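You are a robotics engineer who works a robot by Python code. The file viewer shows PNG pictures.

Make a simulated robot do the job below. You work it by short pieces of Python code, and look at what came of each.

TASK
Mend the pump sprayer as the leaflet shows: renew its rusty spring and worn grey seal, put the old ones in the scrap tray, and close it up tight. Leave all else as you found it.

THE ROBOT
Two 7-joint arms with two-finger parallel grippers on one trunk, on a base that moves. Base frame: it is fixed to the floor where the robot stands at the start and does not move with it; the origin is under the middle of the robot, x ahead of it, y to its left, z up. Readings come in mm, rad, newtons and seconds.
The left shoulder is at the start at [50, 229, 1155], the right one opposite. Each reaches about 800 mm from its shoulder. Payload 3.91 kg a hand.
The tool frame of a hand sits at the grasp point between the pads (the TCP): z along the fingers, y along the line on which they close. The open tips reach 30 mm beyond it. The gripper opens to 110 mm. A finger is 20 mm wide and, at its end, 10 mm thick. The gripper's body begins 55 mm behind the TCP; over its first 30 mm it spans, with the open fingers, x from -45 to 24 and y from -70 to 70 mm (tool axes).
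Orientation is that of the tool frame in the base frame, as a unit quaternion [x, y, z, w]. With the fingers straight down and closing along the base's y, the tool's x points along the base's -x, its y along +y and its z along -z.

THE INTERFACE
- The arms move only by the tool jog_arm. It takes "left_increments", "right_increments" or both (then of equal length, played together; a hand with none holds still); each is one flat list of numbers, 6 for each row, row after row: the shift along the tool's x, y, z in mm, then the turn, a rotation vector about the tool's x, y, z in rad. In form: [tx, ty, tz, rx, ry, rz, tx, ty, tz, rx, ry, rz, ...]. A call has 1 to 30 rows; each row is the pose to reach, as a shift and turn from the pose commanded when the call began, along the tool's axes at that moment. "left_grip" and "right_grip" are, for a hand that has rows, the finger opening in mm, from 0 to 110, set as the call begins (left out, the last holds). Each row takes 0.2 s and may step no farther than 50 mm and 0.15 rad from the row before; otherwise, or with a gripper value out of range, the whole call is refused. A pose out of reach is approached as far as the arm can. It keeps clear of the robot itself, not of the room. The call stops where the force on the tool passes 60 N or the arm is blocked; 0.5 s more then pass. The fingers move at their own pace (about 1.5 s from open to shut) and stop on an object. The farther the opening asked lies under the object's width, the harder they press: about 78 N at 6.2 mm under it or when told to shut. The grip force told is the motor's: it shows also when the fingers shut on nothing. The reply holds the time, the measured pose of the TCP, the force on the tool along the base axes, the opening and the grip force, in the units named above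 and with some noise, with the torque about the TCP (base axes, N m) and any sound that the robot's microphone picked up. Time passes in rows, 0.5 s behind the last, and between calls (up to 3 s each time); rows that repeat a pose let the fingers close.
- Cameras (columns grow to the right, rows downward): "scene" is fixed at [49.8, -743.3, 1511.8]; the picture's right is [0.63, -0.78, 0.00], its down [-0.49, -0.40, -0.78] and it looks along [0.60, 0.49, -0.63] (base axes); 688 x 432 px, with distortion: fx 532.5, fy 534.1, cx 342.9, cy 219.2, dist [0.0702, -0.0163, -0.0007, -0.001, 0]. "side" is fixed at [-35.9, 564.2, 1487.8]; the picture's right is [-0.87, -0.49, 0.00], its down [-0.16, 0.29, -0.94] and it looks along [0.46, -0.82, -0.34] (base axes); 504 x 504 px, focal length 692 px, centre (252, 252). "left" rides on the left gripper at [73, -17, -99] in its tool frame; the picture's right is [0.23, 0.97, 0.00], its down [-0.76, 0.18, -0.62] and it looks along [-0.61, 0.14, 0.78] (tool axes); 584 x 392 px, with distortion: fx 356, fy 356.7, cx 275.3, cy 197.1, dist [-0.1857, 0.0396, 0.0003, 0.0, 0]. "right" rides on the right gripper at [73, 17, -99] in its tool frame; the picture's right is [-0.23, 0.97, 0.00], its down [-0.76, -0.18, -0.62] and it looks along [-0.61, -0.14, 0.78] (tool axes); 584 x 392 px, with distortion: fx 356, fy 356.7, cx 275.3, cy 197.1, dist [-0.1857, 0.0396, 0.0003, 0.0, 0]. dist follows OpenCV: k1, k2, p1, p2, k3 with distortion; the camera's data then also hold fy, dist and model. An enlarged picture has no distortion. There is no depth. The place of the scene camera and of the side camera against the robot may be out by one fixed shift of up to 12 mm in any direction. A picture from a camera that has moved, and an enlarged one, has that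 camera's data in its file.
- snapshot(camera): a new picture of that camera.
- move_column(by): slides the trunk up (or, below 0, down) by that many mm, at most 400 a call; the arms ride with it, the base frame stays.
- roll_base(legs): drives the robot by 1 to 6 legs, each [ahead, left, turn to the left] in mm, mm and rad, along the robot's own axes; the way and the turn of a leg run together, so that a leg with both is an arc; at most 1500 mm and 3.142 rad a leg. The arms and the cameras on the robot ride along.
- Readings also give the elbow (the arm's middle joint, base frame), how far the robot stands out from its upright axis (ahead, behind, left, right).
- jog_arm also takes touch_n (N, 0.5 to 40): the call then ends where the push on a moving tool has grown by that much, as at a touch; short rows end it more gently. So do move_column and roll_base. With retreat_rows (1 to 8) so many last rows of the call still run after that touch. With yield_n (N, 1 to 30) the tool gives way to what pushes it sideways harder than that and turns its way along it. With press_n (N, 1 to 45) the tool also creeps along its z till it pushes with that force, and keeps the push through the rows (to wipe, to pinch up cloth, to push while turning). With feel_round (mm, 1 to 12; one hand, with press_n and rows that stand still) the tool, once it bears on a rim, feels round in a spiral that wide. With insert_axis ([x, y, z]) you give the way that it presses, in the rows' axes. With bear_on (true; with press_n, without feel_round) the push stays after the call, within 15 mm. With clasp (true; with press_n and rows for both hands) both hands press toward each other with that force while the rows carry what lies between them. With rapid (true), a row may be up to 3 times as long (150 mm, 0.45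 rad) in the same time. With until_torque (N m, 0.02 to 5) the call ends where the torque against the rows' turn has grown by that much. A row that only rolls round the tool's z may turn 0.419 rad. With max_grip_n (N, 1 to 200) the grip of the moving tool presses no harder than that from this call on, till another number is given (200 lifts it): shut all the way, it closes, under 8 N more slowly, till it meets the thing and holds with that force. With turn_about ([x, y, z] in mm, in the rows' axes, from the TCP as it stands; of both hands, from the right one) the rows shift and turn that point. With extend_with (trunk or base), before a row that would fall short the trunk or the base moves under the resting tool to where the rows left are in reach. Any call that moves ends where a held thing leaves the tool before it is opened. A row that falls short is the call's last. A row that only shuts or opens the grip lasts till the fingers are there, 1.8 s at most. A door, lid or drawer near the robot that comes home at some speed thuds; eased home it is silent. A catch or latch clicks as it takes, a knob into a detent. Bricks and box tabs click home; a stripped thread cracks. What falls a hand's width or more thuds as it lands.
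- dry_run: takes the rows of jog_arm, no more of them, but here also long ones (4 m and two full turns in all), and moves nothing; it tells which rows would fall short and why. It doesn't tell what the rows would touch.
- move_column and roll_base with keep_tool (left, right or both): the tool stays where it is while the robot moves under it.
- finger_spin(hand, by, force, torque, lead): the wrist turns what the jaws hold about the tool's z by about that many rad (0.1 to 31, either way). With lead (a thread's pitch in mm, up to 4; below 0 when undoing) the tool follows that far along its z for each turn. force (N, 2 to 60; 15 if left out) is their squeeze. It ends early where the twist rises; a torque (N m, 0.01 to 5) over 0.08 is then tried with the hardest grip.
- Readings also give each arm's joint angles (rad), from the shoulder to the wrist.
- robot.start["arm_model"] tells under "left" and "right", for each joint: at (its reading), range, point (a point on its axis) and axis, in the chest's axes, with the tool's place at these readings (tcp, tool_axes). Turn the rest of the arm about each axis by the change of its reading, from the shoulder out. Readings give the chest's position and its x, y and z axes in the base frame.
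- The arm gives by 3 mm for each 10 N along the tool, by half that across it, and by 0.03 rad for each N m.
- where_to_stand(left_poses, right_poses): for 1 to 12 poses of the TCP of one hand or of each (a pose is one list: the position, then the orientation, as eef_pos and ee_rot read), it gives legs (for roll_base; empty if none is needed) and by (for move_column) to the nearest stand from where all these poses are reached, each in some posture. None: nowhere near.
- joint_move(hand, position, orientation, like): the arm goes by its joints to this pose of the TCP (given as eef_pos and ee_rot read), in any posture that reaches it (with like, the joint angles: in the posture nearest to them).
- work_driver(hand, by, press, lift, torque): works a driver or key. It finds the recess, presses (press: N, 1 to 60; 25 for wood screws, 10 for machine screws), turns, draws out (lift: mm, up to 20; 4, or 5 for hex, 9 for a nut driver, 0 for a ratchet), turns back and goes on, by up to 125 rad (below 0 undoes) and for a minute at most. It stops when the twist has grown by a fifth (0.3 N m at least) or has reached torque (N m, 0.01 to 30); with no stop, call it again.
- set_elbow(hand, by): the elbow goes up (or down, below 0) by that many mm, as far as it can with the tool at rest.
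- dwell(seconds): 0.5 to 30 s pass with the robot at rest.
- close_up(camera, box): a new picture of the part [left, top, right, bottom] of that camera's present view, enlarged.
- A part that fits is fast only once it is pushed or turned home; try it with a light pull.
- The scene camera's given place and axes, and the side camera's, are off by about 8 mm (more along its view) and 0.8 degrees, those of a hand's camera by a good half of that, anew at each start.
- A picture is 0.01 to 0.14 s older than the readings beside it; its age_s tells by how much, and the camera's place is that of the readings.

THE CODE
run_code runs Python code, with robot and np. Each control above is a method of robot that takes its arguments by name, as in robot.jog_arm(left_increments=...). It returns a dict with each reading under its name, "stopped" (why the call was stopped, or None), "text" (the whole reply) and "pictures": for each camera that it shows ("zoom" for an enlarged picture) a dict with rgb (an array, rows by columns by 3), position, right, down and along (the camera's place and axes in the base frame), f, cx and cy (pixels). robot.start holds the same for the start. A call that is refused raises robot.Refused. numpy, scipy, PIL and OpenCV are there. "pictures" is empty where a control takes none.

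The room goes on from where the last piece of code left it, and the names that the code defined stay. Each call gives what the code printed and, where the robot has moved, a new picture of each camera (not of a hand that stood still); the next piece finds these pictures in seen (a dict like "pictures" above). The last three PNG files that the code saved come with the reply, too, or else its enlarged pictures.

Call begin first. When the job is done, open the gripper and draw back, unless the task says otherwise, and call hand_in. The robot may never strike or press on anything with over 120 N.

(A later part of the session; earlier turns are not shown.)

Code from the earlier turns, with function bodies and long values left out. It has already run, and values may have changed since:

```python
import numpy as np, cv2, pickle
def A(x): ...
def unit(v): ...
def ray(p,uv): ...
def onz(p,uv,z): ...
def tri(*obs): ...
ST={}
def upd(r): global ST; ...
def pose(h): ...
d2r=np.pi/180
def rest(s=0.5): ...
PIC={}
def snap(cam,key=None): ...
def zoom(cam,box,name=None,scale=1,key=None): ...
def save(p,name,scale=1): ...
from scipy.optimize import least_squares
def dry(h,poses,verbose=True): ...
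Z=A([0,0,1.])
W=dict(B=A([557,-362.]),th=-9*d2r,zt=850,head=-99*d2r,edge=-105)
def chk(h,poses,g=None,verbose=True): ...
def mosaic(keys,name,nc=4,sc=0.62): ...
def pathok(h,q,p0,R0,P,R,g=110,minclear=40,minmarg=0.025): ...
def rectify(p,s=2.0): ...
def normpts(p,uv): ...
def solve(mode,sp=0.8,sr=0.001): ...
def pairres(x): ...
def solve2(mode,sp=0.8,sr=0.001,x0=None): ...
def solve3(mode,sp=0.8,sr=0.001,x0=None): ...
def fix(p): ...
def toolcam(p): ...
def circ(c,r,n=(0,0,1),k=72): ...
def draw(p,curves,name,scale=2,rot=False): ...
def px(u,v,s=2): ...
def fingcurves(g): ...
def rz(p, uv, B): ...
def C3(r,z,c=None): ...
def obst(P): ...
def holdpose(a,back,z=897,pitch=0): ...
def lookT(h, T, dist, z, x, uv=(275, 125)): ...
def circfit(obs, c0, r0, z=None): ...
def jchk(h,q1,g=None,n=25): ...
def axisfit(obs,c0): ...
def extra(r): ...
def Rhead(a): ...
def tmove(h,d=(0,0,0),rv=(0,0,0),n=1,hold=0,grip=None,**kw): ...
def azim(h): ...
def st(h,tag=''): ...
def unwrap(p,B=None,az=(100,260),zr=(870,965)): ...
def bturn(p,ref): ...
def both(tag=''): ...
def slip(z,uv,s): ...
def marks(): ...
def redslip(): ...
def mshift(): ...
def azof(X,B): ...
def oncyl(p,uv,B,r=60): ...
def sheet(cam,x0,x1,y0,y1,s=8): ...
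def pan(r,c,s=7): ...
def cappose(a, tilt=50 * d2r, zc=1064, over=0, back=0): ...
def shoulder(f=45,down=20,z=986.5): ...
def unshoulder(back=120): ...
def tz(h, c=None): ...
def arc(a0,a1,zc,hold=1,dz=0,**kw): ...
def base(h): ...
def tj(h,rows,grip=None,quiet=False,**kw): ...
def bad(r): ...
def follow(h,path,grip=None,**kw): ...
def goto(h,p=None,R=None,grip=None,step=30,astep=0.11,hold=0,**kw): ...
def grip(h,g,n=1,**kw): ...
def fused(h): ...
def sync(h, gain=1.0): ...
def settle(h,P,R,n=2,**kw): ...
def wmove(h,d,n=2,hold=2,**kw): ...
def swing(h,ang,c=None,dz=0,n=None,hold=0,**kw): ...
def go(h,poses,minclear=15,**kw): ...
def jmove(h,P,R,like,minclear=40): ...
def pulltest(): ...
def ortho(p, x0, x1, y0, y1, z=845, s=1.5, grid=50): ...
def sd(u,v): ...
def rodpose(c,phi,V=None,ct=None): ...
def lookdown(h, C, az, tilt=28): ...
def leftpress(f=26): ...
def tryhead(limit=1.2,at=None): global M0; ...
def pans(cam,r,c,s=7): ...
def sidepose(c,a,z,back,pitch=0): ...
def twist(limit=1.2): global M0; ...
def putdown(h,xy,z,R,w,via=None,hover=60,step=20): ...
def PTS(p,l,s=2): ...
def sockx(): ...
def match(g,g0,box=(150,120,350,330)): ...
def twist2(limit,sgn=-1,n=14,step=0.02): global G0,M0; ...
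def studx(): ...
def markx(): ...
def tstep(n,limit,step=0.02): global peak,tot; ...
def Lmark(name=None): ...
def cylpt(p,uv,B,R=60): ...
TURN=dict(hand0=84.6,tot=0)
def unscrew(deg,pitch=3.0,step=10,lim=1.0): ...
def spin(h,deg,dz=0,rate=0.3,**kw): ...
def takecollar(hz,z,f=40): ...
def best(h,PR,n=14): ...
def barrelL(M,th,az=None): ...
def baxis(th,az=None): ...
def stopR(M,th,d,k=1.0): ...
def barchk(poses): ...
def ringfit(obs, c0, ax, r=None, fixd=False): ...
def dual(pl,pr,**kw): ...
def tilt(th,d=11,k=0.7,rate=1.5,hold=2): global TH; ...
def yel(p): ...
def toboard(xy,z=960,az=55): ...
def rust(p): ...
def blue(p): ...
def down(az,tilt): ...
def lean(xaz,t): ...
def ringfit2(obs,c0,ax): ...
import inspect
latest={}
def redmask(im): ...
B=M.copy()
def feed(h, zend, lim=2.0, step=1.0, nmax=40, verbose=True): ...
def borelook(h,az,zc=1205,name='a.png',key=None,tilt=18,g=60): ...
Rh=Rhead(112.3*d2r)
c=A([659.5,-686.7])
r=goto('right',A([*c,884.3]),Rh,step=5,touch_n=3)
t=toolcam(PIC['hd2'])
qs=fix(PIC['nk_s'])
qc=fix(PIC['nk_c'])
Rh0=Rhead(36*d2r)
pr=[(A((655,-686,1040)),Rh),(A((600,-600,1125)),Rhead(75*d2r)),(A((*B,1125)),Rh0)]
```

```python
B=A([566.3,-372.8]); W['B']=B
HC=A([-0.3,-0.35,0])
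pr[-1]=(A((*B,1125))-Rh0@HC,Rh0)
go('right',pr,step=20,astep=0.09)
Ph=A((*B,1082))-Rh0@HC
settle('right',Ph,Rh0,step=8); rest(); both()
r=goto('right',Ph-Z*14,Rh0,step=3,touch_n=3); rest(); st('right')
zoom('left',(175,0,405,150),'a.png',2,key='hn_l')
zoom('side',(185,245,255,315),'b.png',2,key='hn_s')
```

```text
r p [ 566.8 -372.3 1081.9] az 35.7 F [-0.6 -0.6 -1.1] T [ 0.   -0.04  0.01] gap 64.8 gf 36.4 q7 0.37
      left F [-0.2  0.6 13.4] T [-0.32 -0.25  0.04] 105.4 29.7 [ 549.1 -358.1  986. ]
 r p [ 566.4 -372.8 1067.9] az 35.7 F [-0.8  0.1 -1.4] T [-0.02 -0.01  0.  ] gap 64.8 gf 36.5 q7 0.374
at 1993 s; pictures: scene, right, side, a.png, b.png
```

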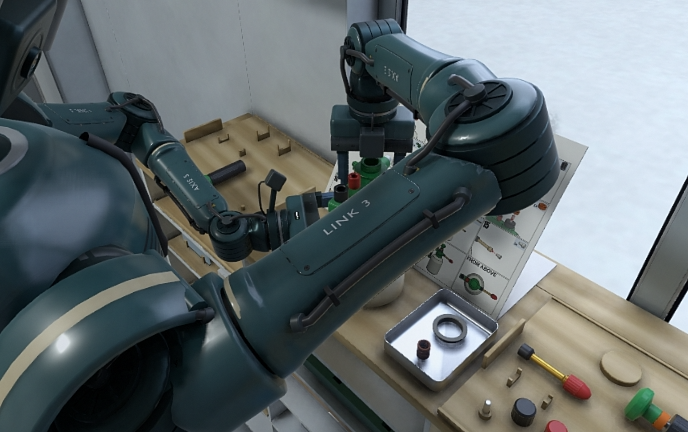

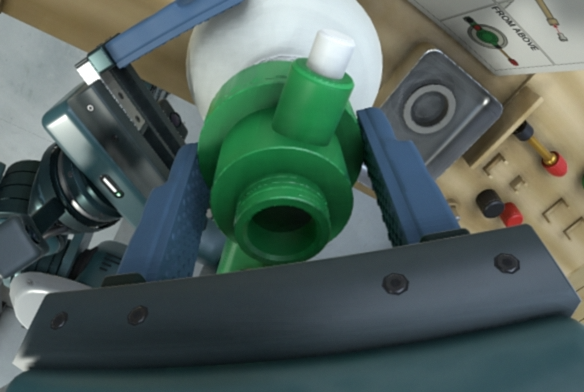

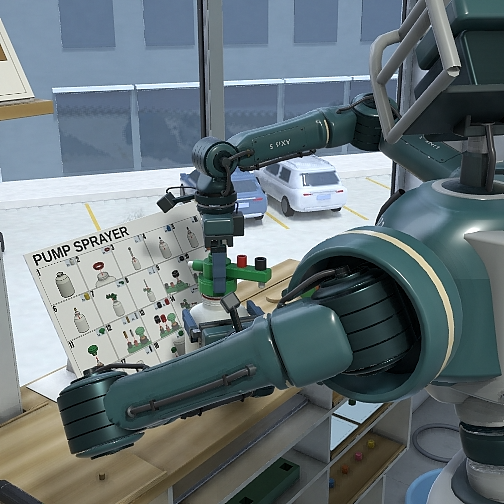

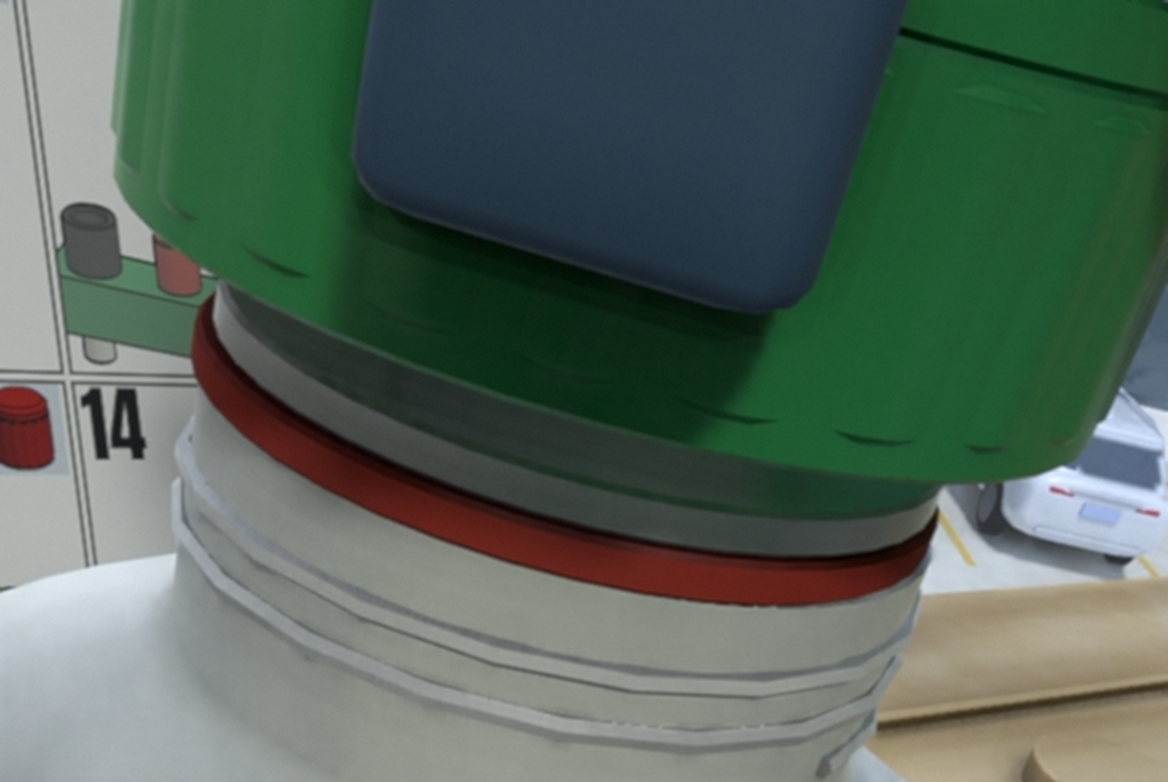

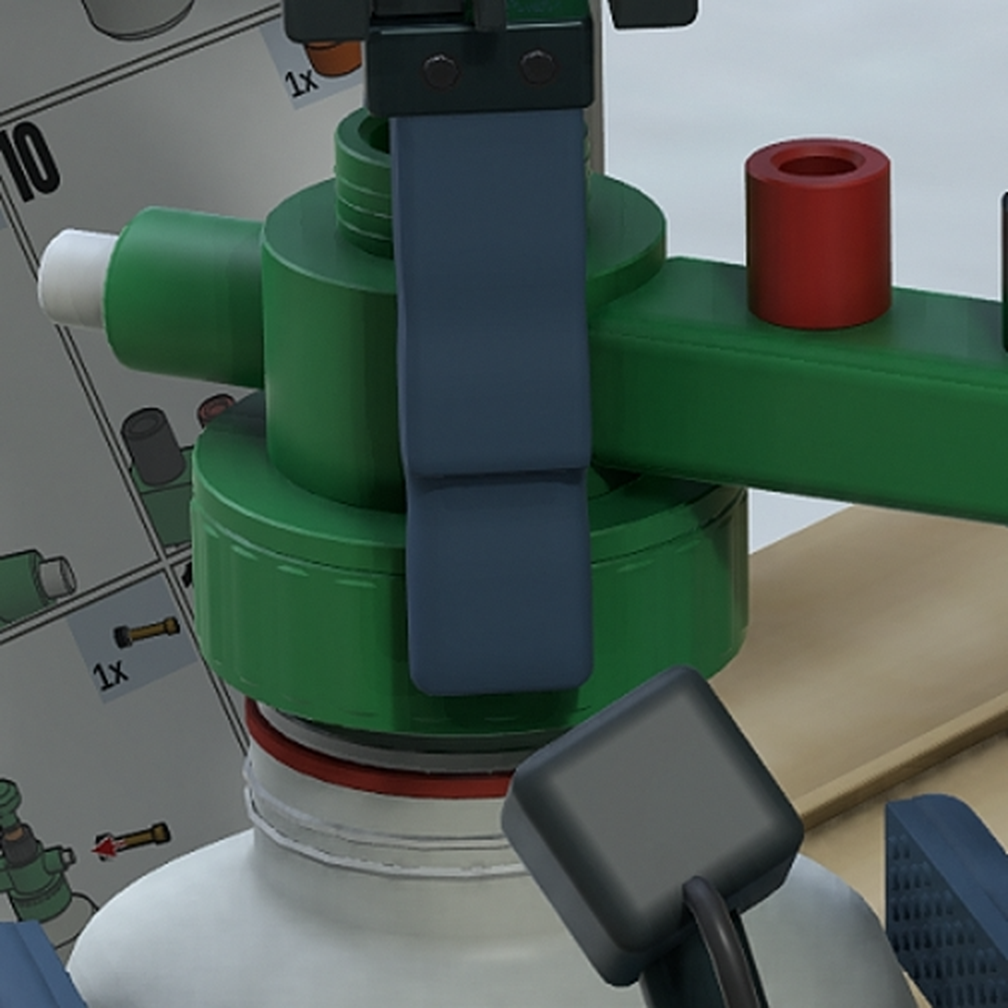

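```python
t=fix(PIC['hn_l'])
col=PTS(t,[(115,178),(150,230),(215,275),(330,333),(500,392),(700,447),(850,473),(960,483),(1040,475),(1085,450)])
sea=PTS(t,[(192,352),(215,400),(270,446),(380,508),(500,557),(650,594),(780,605),(870,594),(920,565)])
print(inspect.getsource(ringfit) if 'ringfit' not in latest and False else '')
def fitc(obs,c0,r,fixn=False):
    rs=[ray(p,uv) for p,uv in obs]
    def f(x):
        n=unit([x[3],x[4],1]) if not fixn else A([0,0,1.]); c=x[:3]; out=[]
        for o,d in rs:
            # distance in the picture sense: nearest point of the circle to the ray
            C=circ(c,r,n,720); v=C-o; e=np.linalg.norm(v-np.outer(v@d,d),axis=1); out.append(e.min())
        return out
    s=least_squares(f,[*c0,0,0],diff_step=1e-4,x_scale=[1,1,1,.02,.02]); return s.x.round(3),A(s.fun).round(2)
ts=fix(PIC['hn_s'])
colS=PTS(ts,[(195,635),(215,675),(260,703),(330,725),(410,733),(500,735),(735,662),(747,630)])
print(fitc(col+colS,[567,-373,1028.6],33))
print(fitc(col+colS,[567,-373,1028.6],33,True))
seaS=PTS(ts,[(247,730),(270,757),(330,783),(410,796),(490,797)])
print(fitc(sea+seaS,[567,-373,1017.6],27,True))
```

```text
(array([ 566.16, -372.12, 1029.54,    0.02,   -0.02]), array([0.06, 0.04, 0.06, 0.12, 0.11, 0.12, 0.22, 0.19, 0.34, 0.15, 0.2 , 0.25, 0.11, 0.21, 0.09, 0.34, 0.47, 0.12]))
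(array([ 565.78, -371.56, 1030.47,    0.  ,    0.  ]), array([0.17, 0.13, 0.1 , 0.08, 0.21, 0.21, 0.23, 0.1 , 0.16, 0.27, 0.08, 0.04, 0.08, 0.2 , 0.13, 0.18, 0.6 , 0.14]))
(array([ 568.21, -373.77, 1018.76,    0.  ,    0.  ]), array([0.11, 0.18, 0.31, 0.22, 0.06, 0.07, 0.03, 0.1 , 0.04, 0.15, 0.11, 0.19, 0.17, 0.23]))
at 1993 s; pictures: none, as the robot has not moved
```

```python
ok=feed('right',1049,step=1.5,lim=2.5); print(ok,fused('right')[0],ST['right_force'],ST['right_wrist_torque'])
zoom('left',(175,0,405,150),'a.png',1.5,key='hn_l2')
zoom('side',(185,245,255,315),'b.png',1.5,key='hn_s2')
```

```text
[ 565.7 -372.6 1066.2] [0.5 0.1 0.1] [-0.01, -0.06, 0.0]
   [ 565.3 -373.8 1065.1] [ 1.2  0.  -1.5] [-0.01, -0.04, 0.0]
   [ 565.6 -372.3 1063.4] [ 0.3 -0.8 -1.8] [0.01, -0.04, -0.03]
   [ 564.6 -372.4 1061.5] [ 0.2  0.3 -1.4] [0.02, -0.01, -0.01]
   [ 565.1 -371.  1060.4] [ 0.   0.  -0.6] [-0.01, -0.01, 0.03]
   [ 565.9 -372.5 1060.1] [-0.7 -1.3  0.8] [-0.14, -0.1, -0.04]
   [ 565.8 -372.3 1059.8] [ 0.9 -1.9  3.7] [-0.12, -0.15, -0.01]
   [ 566.2 -372.7 1058.4] [ 0.9 -0.6  4.4] [-0.2, -0.17, -0.01]
   [ 565.6 -372.6 1055.1] [ 0.4 -2.8  3.4] [-0.2, -0.07, 0.0]
   bears [-0.4 -2.3  3. ]
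False [ 565.96 -372.8  1055.35] [-0.4, -2.3, 3.0] [-0.21, -0.05, -0.04]
at 2001 s; pictures: scene, right, side, a.png, b.png
```

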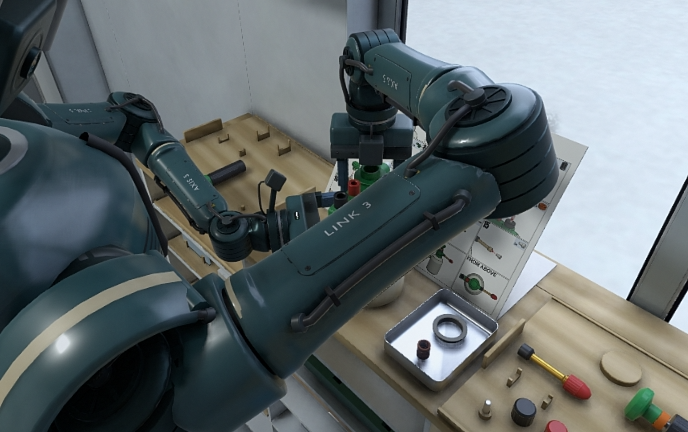

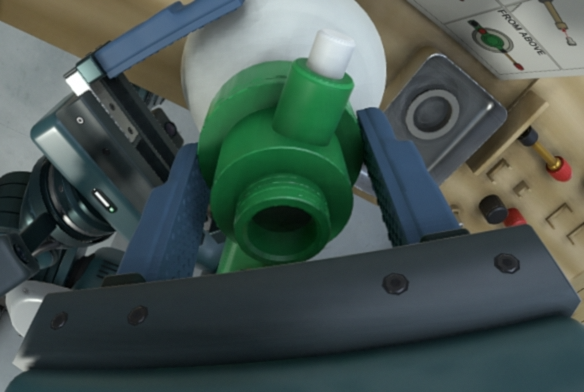

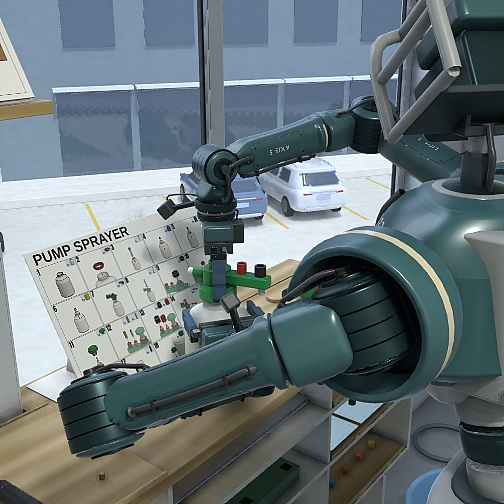

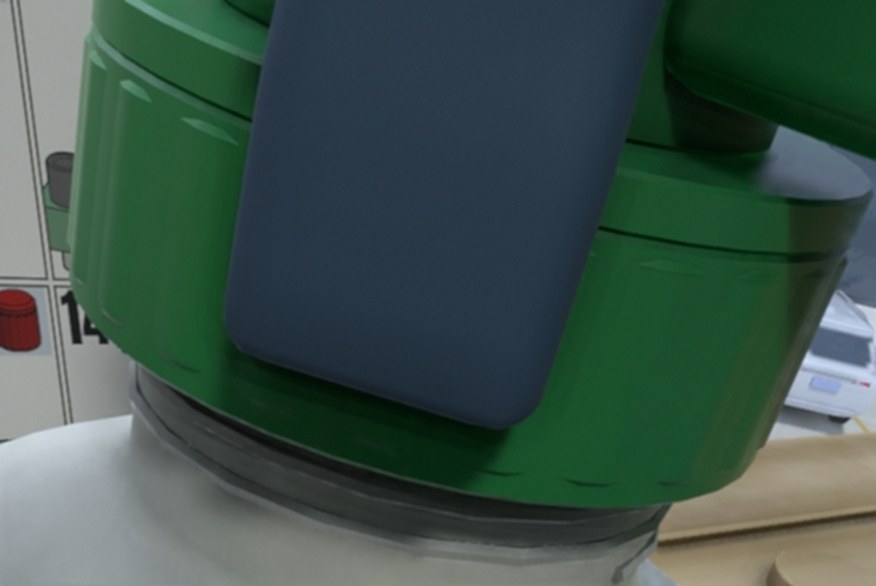

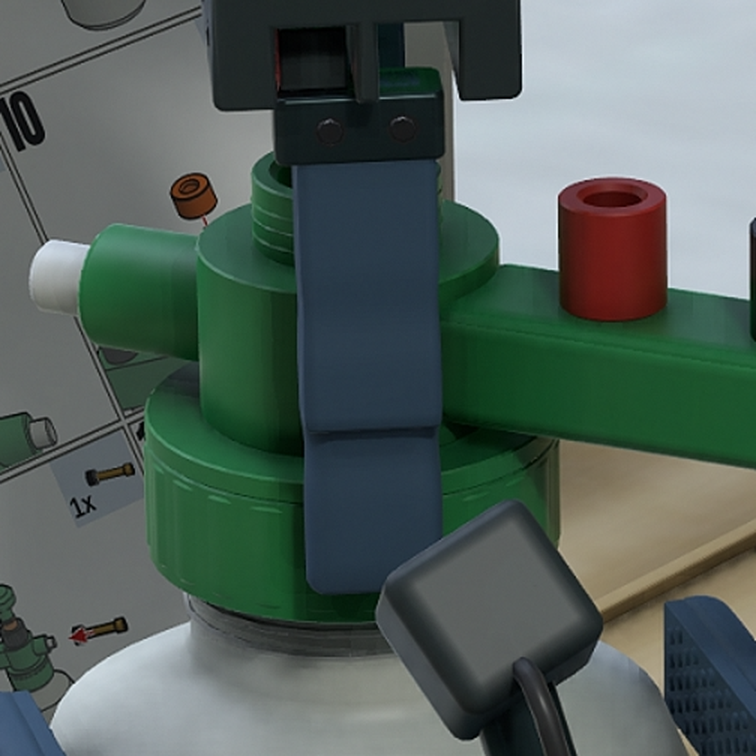

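```python
wmove('right',(0.2,-1.3,0),n=1,hold=3); rest(); st('right')
ok=feed('right',1048,step=1.0,lim=4); print(ok,fused('right')[0],ST['right_force'],ST['right_wrist_torque'],base('right')[0])
zoom('left',(175,0,405,150),'a.png',1.5,key='hn_l3')
```

```text
r p [ 565.6 -373.4 1055.1] az 35.6 F [ 1.  -2.4 -1.4] T [-0.13 -0.05  0.02] gap 64.7 gf 36.8 q7 0.384
   [ 565.7 -373.3 1054.7] [ 1.2 -3.2  0.1] [-0.08, -0.03, 0.0]
   [ 566.6 -374.5 1052.9] [ 1.8 -1.5  0.6] [-0.12, -0.02, 0.0]
   [ 566.7 -374.5 1052.9] [ 0.1 -3.8  2.3] [-0.13, 0.0, 0.0]
   [ 566.7 -374.4 1052.9] [-0.4 -3.7  2.8] [-0.15, -0.02, 0.02]
   [ 566.6 -374.5 1052.9] [ 2.  -3.2  6.5] [-0.17, 0.04, 0.02]
   bears [ 2.5 -1.3  6.3]
False [ 566.23 -375.06 1052.9 ] [2.5, -1.3, 6.3] [-0.13, 0.03, 0.02] [ 566.95 -374.21 1049.5 ]
at 2006 s; pictures: scene, right, side, a.png
```

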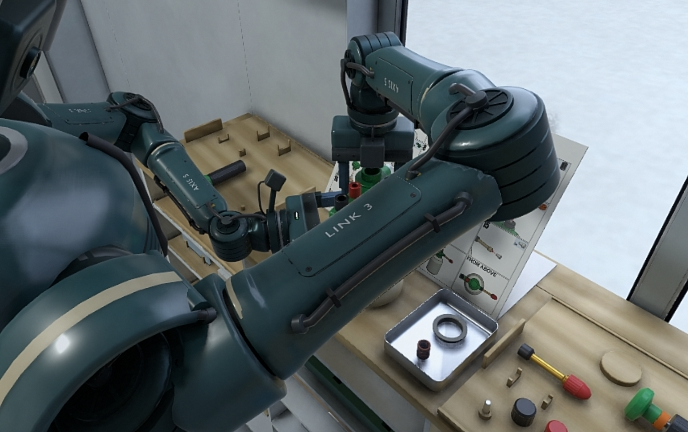

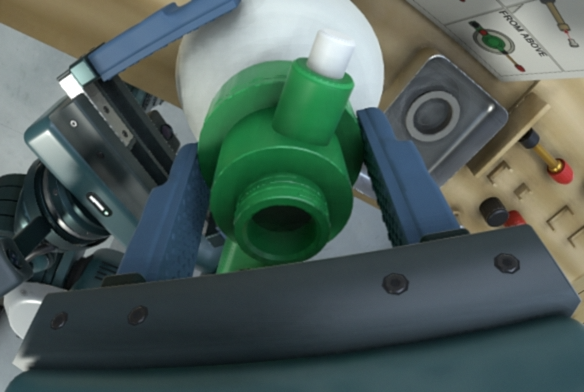

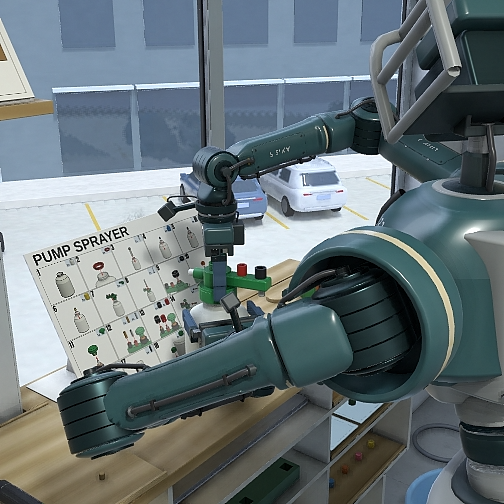

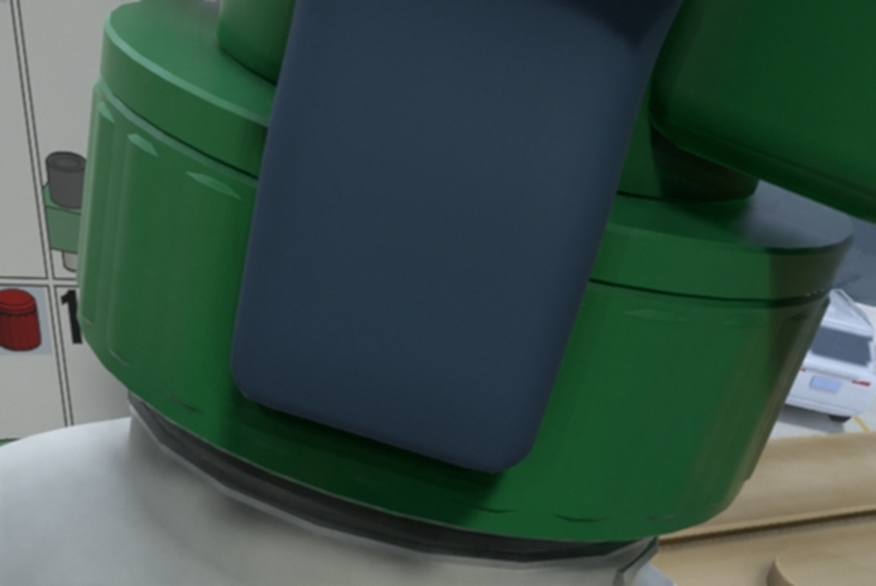

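```python
wmove('right',(0.6,-0.7,0),n=1,hold=2)
TURN['tot']=0
ok=unscrew(-130,pitch=3.7,step=13,lim=0.8); rest(); both(); print(ok,fused('right')[0])
zoom('left',(175,0,405,150),'a.png',1.5,key='hn_l4')
```

```text
tot -13 az 23.1 z 1052.7 [1.0, -1.3, 4.7] [-0.06, 0.04, 0.08] q7 0.602 105.4
tot -26 az 10.1 z 1052.6 [1.1, -0.1, 4.7] [-0.07, 0.12, 0.07] q7 0.822 105.4
tot -39 az -2.7 z 1052.6 [0.8, -0.7, 5.4] [-0.08, 0.1, 0.08] q7 1.035 105.4
tot -52 az -16.1 z 1052.5 [-2.3, 0.7, 4.2] [-0.08, 0.08, 0.07] q7 1.258 105.4
tot -65 az -28.7 z 1052.4 [-0.4, 1.6, 5.8] [-0.07, 0.05, 0.07] q7 1.47 105.4
tot -78 az -41.8 z 1052.9 [-0.7, 0.6, 5.9] [-0.08, 0.15, 0.1] q7 1.689 105.4
tot -91 az -54.8 z 1052.8 [2.3, 2.5, 6.3] [-0.11, 0.1, 0.14] q7 1.904 105.4
tot -104 az -67.8 z 1052.7 [3.0, 0.9, 5.4] [-0.06, 0.12, 0.07] q7 2.11 105.4
tot -117 az -80.7 z 1052.5 [1.0, 3.6, 3.7] [-0.12, 0.01, 0.1] q7 2.318 105.4
tot -130 az -94.1 z 1050.5 [1.6, 0.0, 3.5] [0.03, -0.08, 0.07] q7 2.532 105.4
 r p [ 567.3 -372.4 1050.5] az -94.1 F [ 2.7 -1.2  3.9] T [ 0.07 -0.07  0.1 ] gap 64.7 gf 36.5 q7 2.534
      left F [-0.2  1.2 13.3] T [-0.2  -0.2  -0.11] 105.4 29.9 [ 547.9 -358.2  986.6]
True [ 567.44 -372.65 1051.01]
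at 2014 s; pictures: scene, right, side, a.png
```

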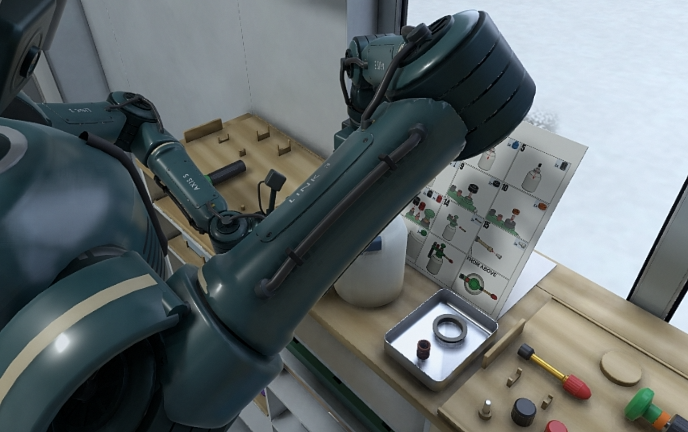

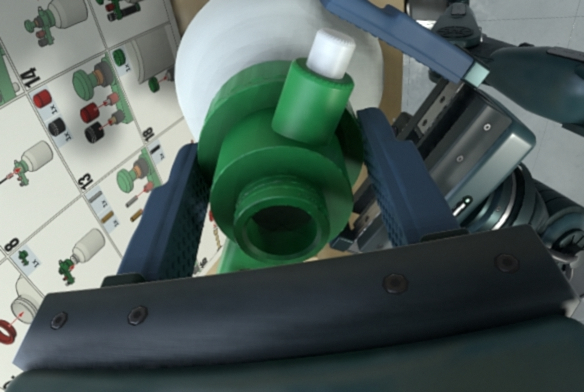

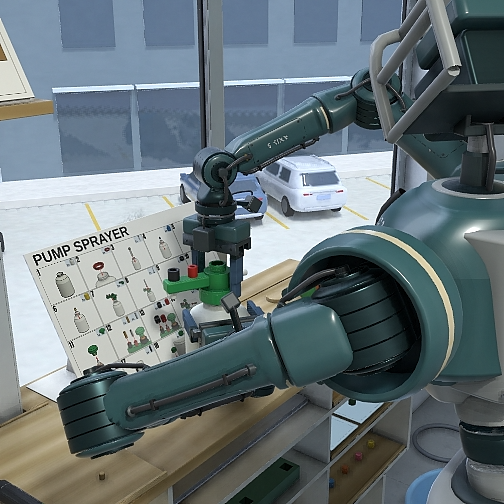

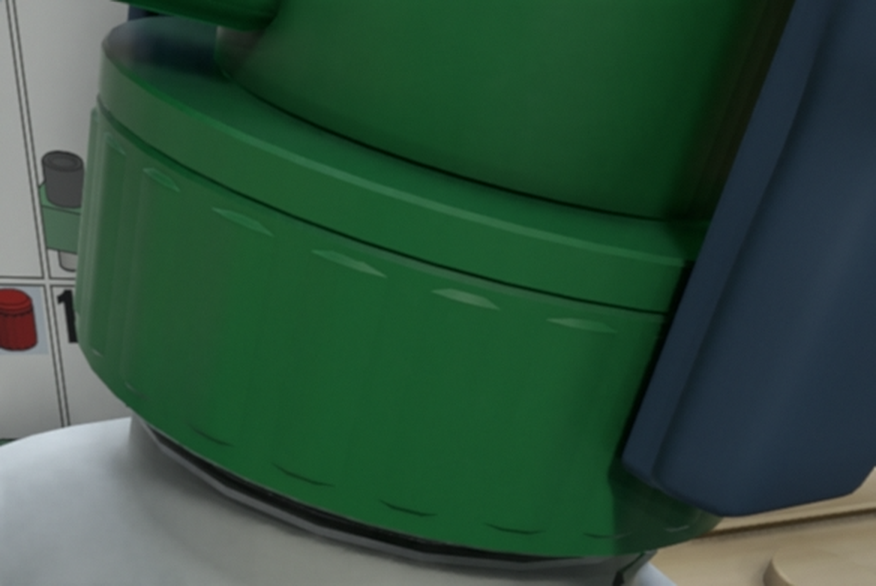

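```python
wmove('right',(0,0,2),n=1,hold=2)
print(pulltest())
```

```text
(-7.3, 4, 0.0)
at 2017 s; pictures: scene, side
```

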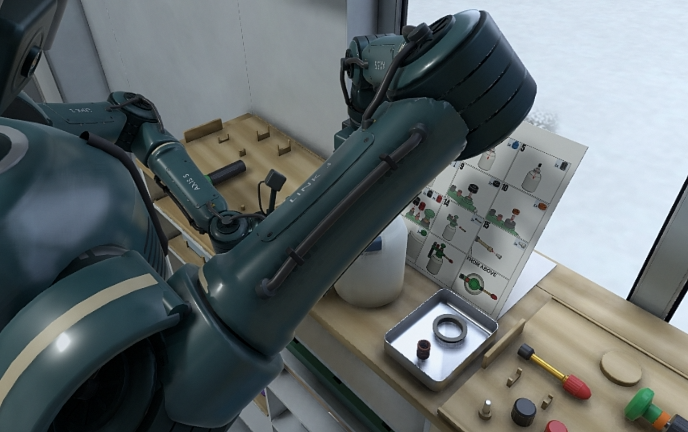

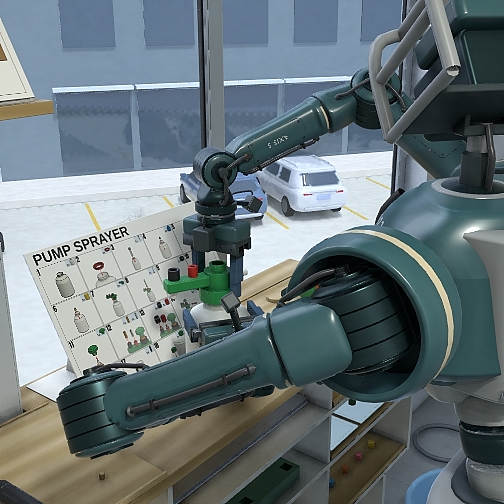

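```python
wmove('right',(0,0,-3),n=1,hold=2)
B=A([567.0,-373.3]); W['B']=B
def regrip(hz,z):
    grip('right',70,n=3,max_grip_n=10); grip('right',82,n=3)
    wmove('right',(0,0,1118-base('right')[0][2]),n=5,hold=1); sync('right')
    a0=azim('right'); d=(hz-a0)%360
    spin('right',d); rest()
    takecollar(hz,z,f=40)
TURN['beam']=azim('right')+150.9; print(TURN)
regrip(216.8,1051.3)
```

```text
{'hand0': 84.6, 'tot': -130.0, 'beam': np.float64(56.7653114061754)}
 r p [ 565.3 -374.9 1049.6] az -143.2 F [ 1.1 -2.1 -0.1] T [-0.15 -0.12  0.01] gap 65.5 gf 36.7 q7 -2.719
      left F [-1.2  0.4 12.9] T [-0.28 -0.19 -0.02] 105.4 29.9 [ 548.  -358.4  986.6]
at 2038 s; pictures: scene, right, side
```

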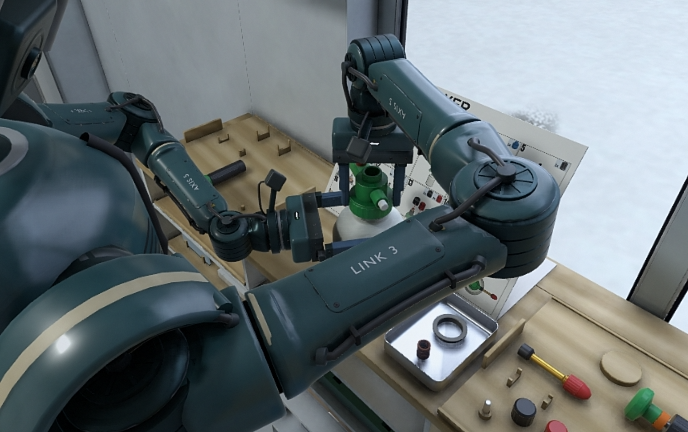

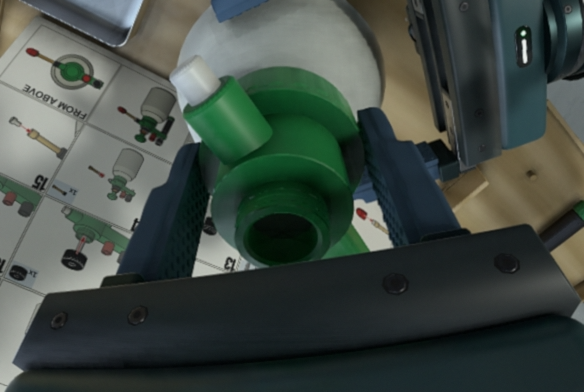

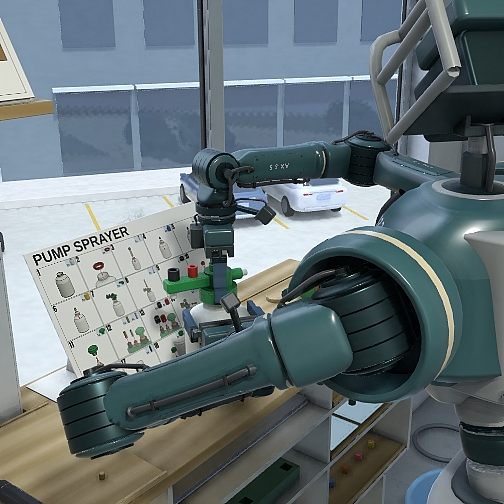

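```python
ok=unscrew(-300,pitch=3.7,step=20,lim=0.8); rest(); both(); print(ok,fused('right')[0])
```

```text
tot -150 az -162.9 z 1049.4 [0.5, -2.2, 0.3] [0.01, -0.01, 0.09] q7 -2.375 105.4
tot -170 az 177.4 z 1050.3 [-0.5, -2.9, 0.3] [0.02, 0.03, 0.1] q7 -2.032 105.4
tot -190 az 156.6 z 1050.1 [-0.1, -2.9, -0.6] [0.03, 0.01, 0.06] q7 -1.67 105.4
tot -210 az 136.8 z 1049.9 [-0.9, -3.3, -0.3] [0.0, 0.03, 0.09] q7 -1.33 105.4
tot -230 az 116.9 z 1048.1 [2.8, -0.6, 0.3] [-0.02, 0.06, 0.09] q7 -0.981 105.4
tot -250 az 96.9 z 1047.9 [1.1, 0.2, -0.6] [0.01, 0.05, 0.09] q7 -0.637 105.4
tot -270 az 76.8 z 1047.7 [3.5, 0.3, 0.1] [0.05, 0.02, 0.11] q7 -0.29 105.4
tot -290 az 57.0 z 1047.7 [4.1, -1.4, 0.6] [-0.02, 0.02, 0.1] q7 0.054 105.4
tot -310 az 36.8 z 1047.4 [2.8, -0.2, -0.6] [0.03, 0.0, 0.1] q7 0.396 105.4
tot -330 az 17.0 z 1047.3 [3.6, -1.4, 0.1] [0.02, 0.02, 0.05] q7 0.744 105.4
tot -350 az -3.1 z 1047.7 [4.5, -1.1, 0.2] [-0.09, -0.12, 0.09] q7 1.089 105.4
tot -370 az -23.4 z 1047.5 [3.7, -1.8, 0.0] [0.0, 0.02, 0.05] q7 1.436 105.4
tot -390 az -43.1 z 1047.2 [3.1, -1.8, -0.6] [-0.18, -0.16, 0.07] q7 1.773 105.4
tot -410 az -63.3 z 1046.1 [2.7, -1.8, 0.4] [-0.19, -0.12, 0.09] q7 2.117 105.4
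tot -430 az -83.2 z 1045.9 [1.6, -4.1, -0.6] [-0.15, -0.14, 0.09] q7 2.452 105.4
 r p [ 567.  -374.1 1045.9] az -83.4 F [ 1.1 -3.4  1. ] T [-0.16 -0.11  0.07] gap 65.5 gf 37.0 q7 2.457
      left F [-1.3  2.2 13.7] T [-0.27 -0.18 -0.14] 105.4 29.2 [ 547.8 -358.2  986.6]
True [ 567.34 -375.14 1046.33]
at 2050 s; pictures: scene, right, side
```

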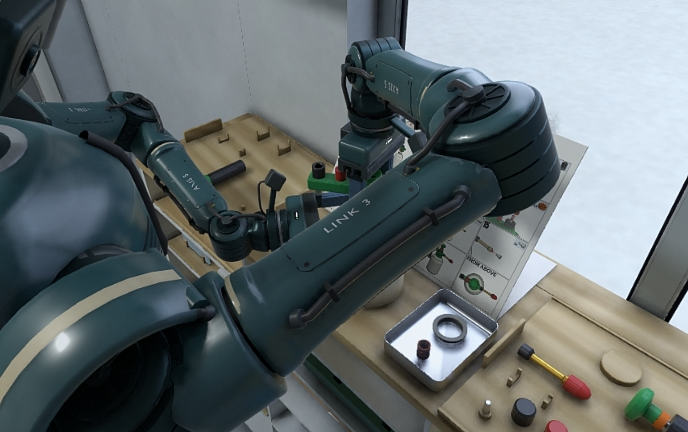

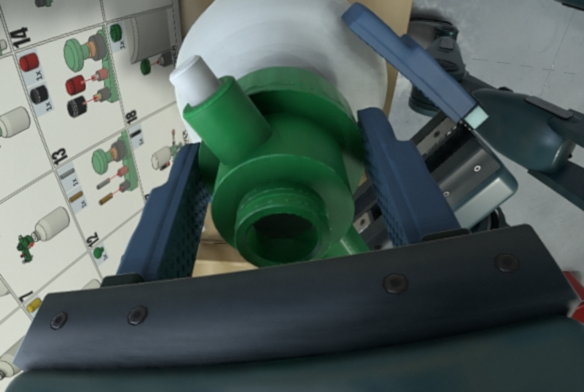

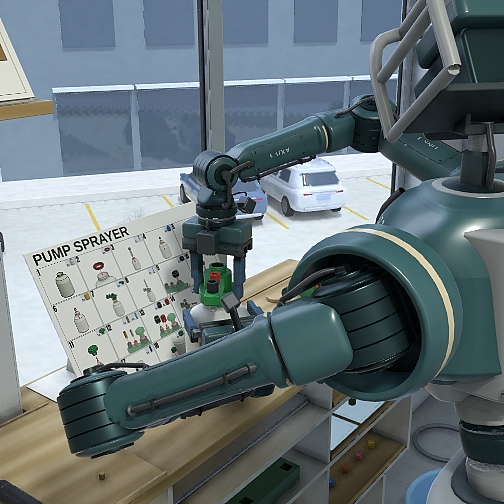

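```python
B=A([567.4,-374.2]); W['B']=B
regrip(140,1048.5)
ok=unscrew(-220,pitch=3.7,step=20,lim=0.8); rest(); both(); print(ok,fused('right')[0])
```

```text
r p [ 566.7 -373.8 1048.4] az 139.9 F [-2.7  0.   0.5] T [0.03 0.   0.01] gap 65.4 gf 36.8 q7 -1.377
      left F [ 0.3  0.4 13.5] T [-0.28 -0.22  0.03] 105.4 28.8 [ 548.2 -358.4  986.7]
tot -450 az 120.0 z 1048.1 [-2.3, -0.4, 0.4] [0.03, 0.01, 0.1] q7 -1.035 105.4
tot -470 az 99.9 z 1047.9 [-3.1, -0.7, -0.9] [0.0, 0.08, 0.1] q7 -0.684 105.4
tot -490 az 80.0 z 1047.7 [-3.2, 0.2, 0.3] [0.03, 0.06, 0.08] q7 -0.339 105.4
tot -510 az 59.8 z 1047.5 [-2.9, 0.4, 1.5] [-0.01, 0.02, 0.08] q7 0.01 105.4
tot -530 az 39.9 z 1048.5 [-2.4, 0.3, 0.0] [0.08, 0.06, 0.09] q7 0.356 105.2
tot -550 az 20.0 z 1048.2 [-1.8, -1.1, 1.0] [0.18, 0.21, 0.06] q7 0.702 105.2
tot -570 az -0.2 z 1048.0 [-2.4, -0.5, 1.6] [0.25, 0.23, 0.08] q7 1.052 105.2
tot -590 az -20.1 z 1047.0 [-1.9, -0.7, 1.8] [0.23, 0.13, 0.07] q7 1.398 105.2
tot -610 az -40.2 z 1046.8 [-4.3, -2.2, 0.8] [0.17, -0.16, 0.07] q7 1.745 105.2
tot -630 az -60.0 z 1046.5 [-3.3, 0.7, 1.9] [0.08, 0.03, 0.07] q7 2.089 105.2
tot -650 az -80.0 z 1047.2 [-3.7, 0.5, 0.7] [0.14, -0.14, 0.09] q7 2.431 105.2
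 r p [ 568.5 -372.9 1047.2] az -80.2 F [-4.7  0.2  1.5] T [ 0.16 -0.16  0.12] gap 65.4 gf 36.9 q7 2.431
      left F [ 2.  -0.7 11.9] T [-0.28 -0.11 -0.06] 105.2 29.0 [ 549.4 -359.5  986.2]
True [ 568.55 -373.65 1047.42]
at 2076 s; pictures: scene, right, side
```

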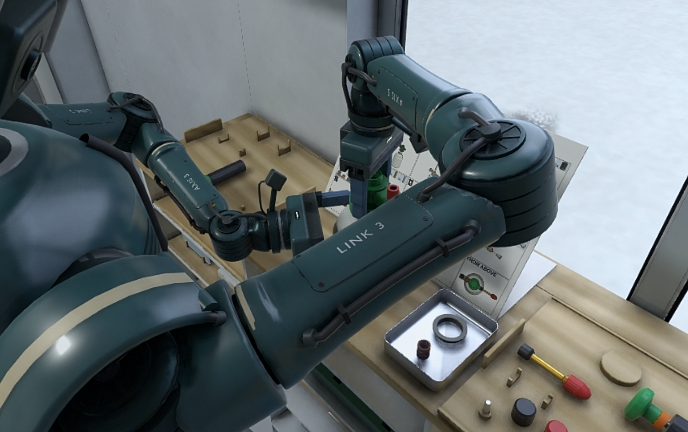

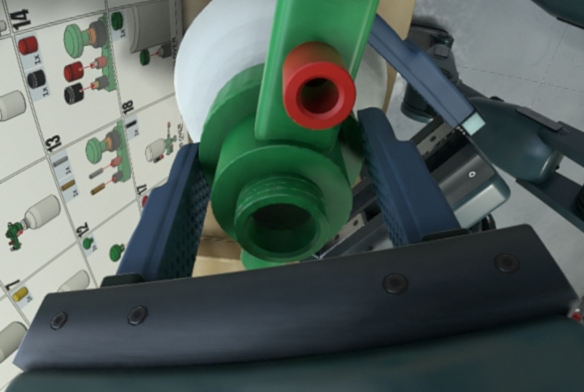

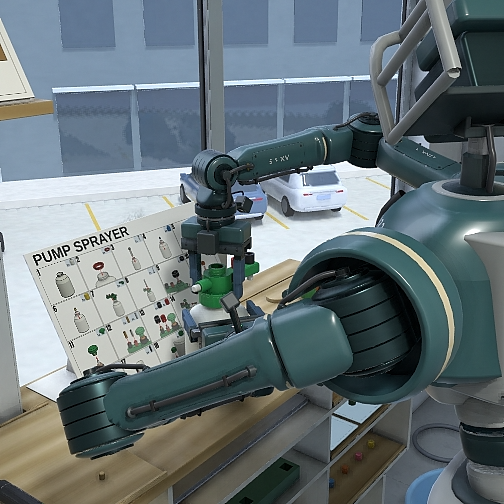

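```python
B=A([567.2,-373.8]); W['B']=B
regrip(222,1046.2)
ok=unscrew(-200,pitch=3.7,step=20,lim=0.5)
if ok:
    for i in range(20):
        ok=unscrew(-4,pitch=3.7,step=4,lim=0.5); 
        if not ok or ST['right_wrist_torque'][2]>0.45: break
rest(); both(); print(ok,fused('right')[0],TURN)
p=snap('left','h_snug')
```

```text
r p [ 567.2 -373.9 1045.4] az -137.8 F [-0.4 -2.7 -0.3] T [0.02 0.03 0.02] gap 64.6 gf 37.7 q7 -2.805
      left F [-0.6  2.  14. ] T [-0.3  -0.23 -0.02] 105.2 28.7 [ 549.1 -359.4  986.2]
tot -670 az -157.5 z 1045.5 [3.3, -1.4, 0.1] [0.0, 0.02, 0.07] q7 -2.463 105.2
tot -690 az -177.7 z 1045.3 [1.8, 3.5, -1.8] [0.07, 0.05, 0.0] q7 -2.114 105.2
tot -710 az 162.5 z 1045.1 [2.5, 1.2, -3.4] [-0.08, -0.01, 0.08] q7 -1.768 105.2
tot -730 az 142.4 z 1044.0 [1.7, -0.2, -2.0] [0.21, 0.18, 0.09] q7 -1.417 105.2
tot -750 az 122.1 z 1043.7 [1.2, 2.5, -1.1] [0.27, 0.15, 0.08] q7 -1.066 105.2
tot -770 az 102.1 z 1043.5 [2.2, -1.4, -0.6] [0.18, 0.14, 0.07] q7 -0.717 105.2
tot -790 az 82.1 z 1043.7 [1.9, -0.7, -1.3] [0.41, -0.08, 0.06] q7 -0.37 105.2
tot -810 az 62.3 z 1043.5 [1.0, -1.3, -1.6] [0.44, -0.07, 0.11] q7 -0.019 105.2
tot -830 az 42.1 z 1043.3 [0.6, -2.2, -2.3] [0.39, -0.08, 0.07] q7 0.332 105.2
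tot -850 az 22.4 z 1043.9 [2.5, -0.4, -1.3] [0.36, -0.05, 0.08] q7 0.679 105.2
tot -854 az 18.4 z 1043.9 [1.8, -1.7, -2.8] [0.39, -0.04, 0.11] q7 0.745 105.2
tot -858 az 14.6 z 1043.8 [1.3, -2.0, -2.7] [0.39, -0.06, 0.09] q7 0.812 105.2
tot -862 az 10.3 z 1043.8 [1.0, -1.3, -3.4] [0.39, -0.02, 0.08] q7 0.887 105.2
tot -866 az 6.7 z 1043.7 [1.2, -1.5, -1.2] [0.34, -0.07, 0.1] q7 0.951 105.2
tot -870 az 2.9 z 1043.7 [1.2, -1.5, -1.7] [0.21, -0.25, 0.18] q7 1.018 105.2
tot -874 az -1.4 z 1043.6 [-0.8, -2.1, -1.9] [0.2, -0.18, 0.28] q7 1.089 105.2
tot -878 az -5.3 z 1043.6 [0.3, -2.0, -1.3] [0.2, -0.2, 0.36] q7 1.161 105.2
tot -882 az -9.1 z 1043.5 [0.7, -2.0, -0.8] [0.17, -0.2, 0.45] q7 1.225 105.2
tot -886 az -12.9 z 1043.5 [1.4, -1.1, -4.3] [0.16, -0.23, 0.52] q7 1.29 105.2
 r p [ 567.  -374.8 1043.5] az -13.0 F [ 0.3 -1.4 -3.8] T [ 0.21 -0.25  0.42] gap 64.6 gf 37.7 q7 1.295
      left F [-0.6  1.8 13.6] T [-0.25 -0.14 -0.39] 105.2 28.6 [ 549.  -359.4  986.3]
True [ 567.18 -374.53 1043.42] {'hand0': 84.6, 'tot': -886.0, 'beam': np.float64(56.7653114061754)}
at 2110 s; pictures: scene, right, side
```

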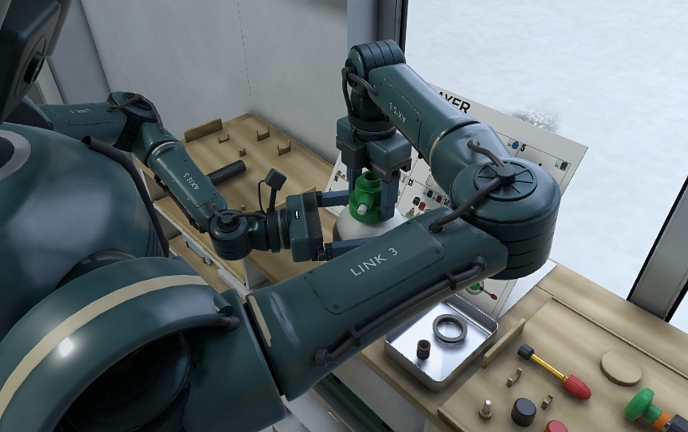

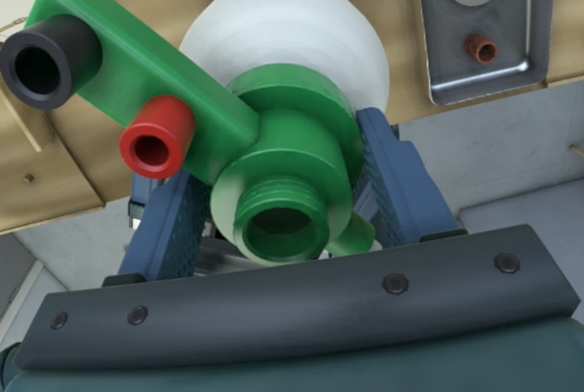

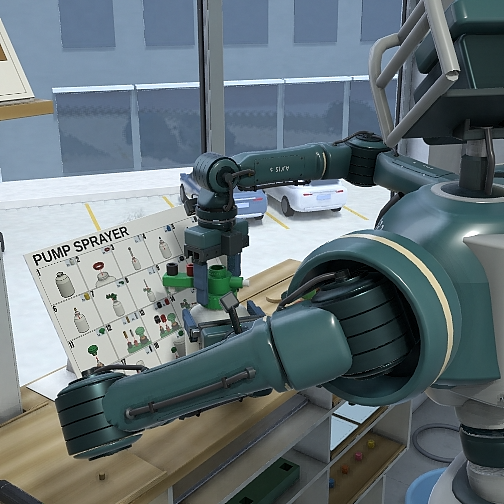

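```python
save(PIC['h_snug'],'a.png',2); save(PIC['Lm5f'],'b.png',2)
```

```text
at 2110 s; pictures: a.png, b.png
```

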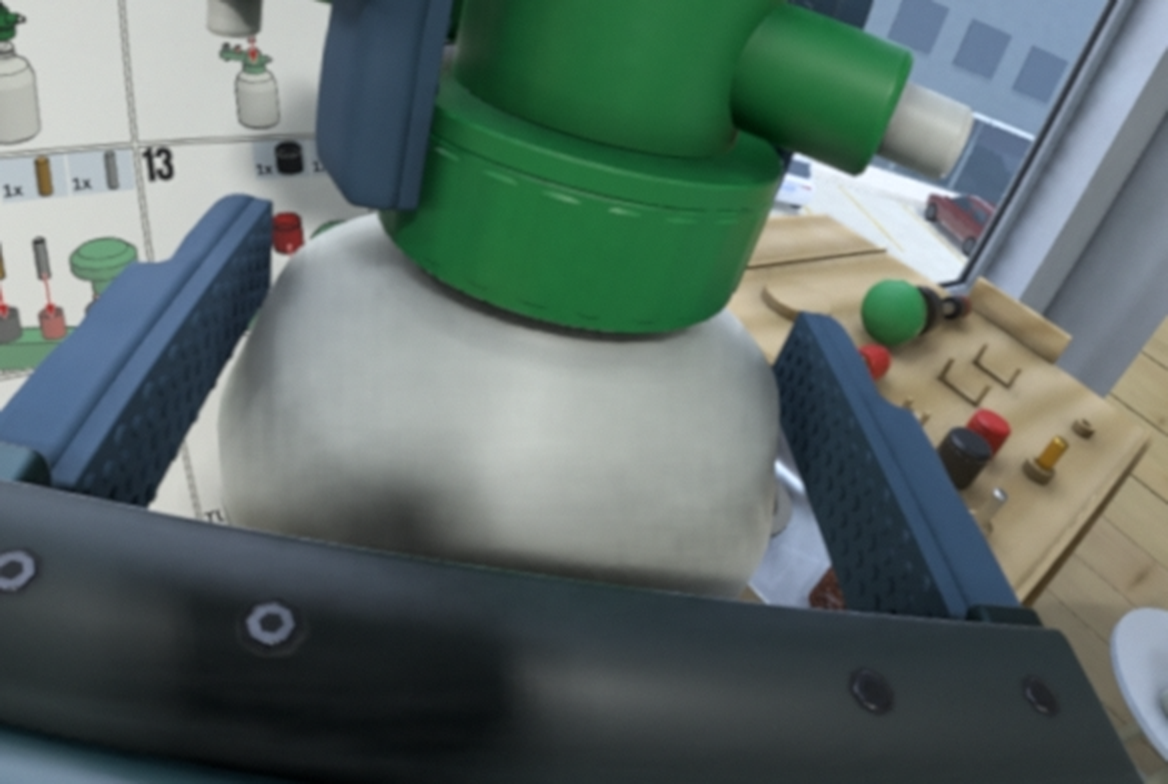

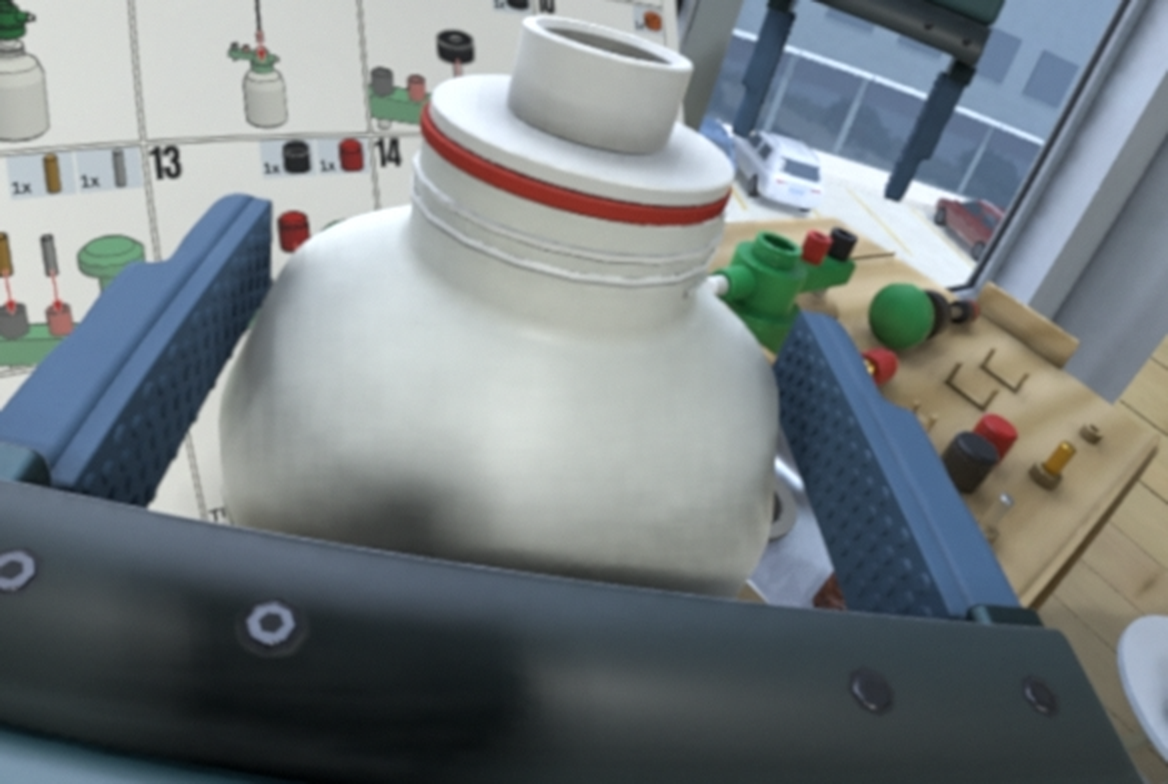

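```python
print(ST['left_elbow'],ST['left_joint angles'])
tmove('right',rv=(0,0,-0.012),n=1,hold=2)
r=upd(robot.set_elbow(hand='left',by=90)); print(extra(r),r['stopped']); rest(); both(); print(ST['left_elbow'],ST['left_joint angles'])
p=zoom('side',(175,340,255,410),'a.png',1.5)
```

```text
[449.7, 60.4, 1054.0] [1.11, 0.576, -1.808, 2.079, -0.747, -1.037, -1.307]
[] None
 r p [ 567.2 -374.8 1043.5] az -12.7 F [ 0.  -1.8 -4. ] T [ 0.19 -0.23  0.19] gap 64.6 gf 37.7 q7 1.29
      left F [-1.4  1.7 15.1] T [-0.28 -0.22 -0.18] 105.2 28.0 [ 549.  -359.5  986.2]
[488.6, 9.8, 1143.0] [1.468, 0.41, -2.222, 2.065, -0.672, -1.293, -0.993]
at 2113 s; pictures: scene, side, a.png
```

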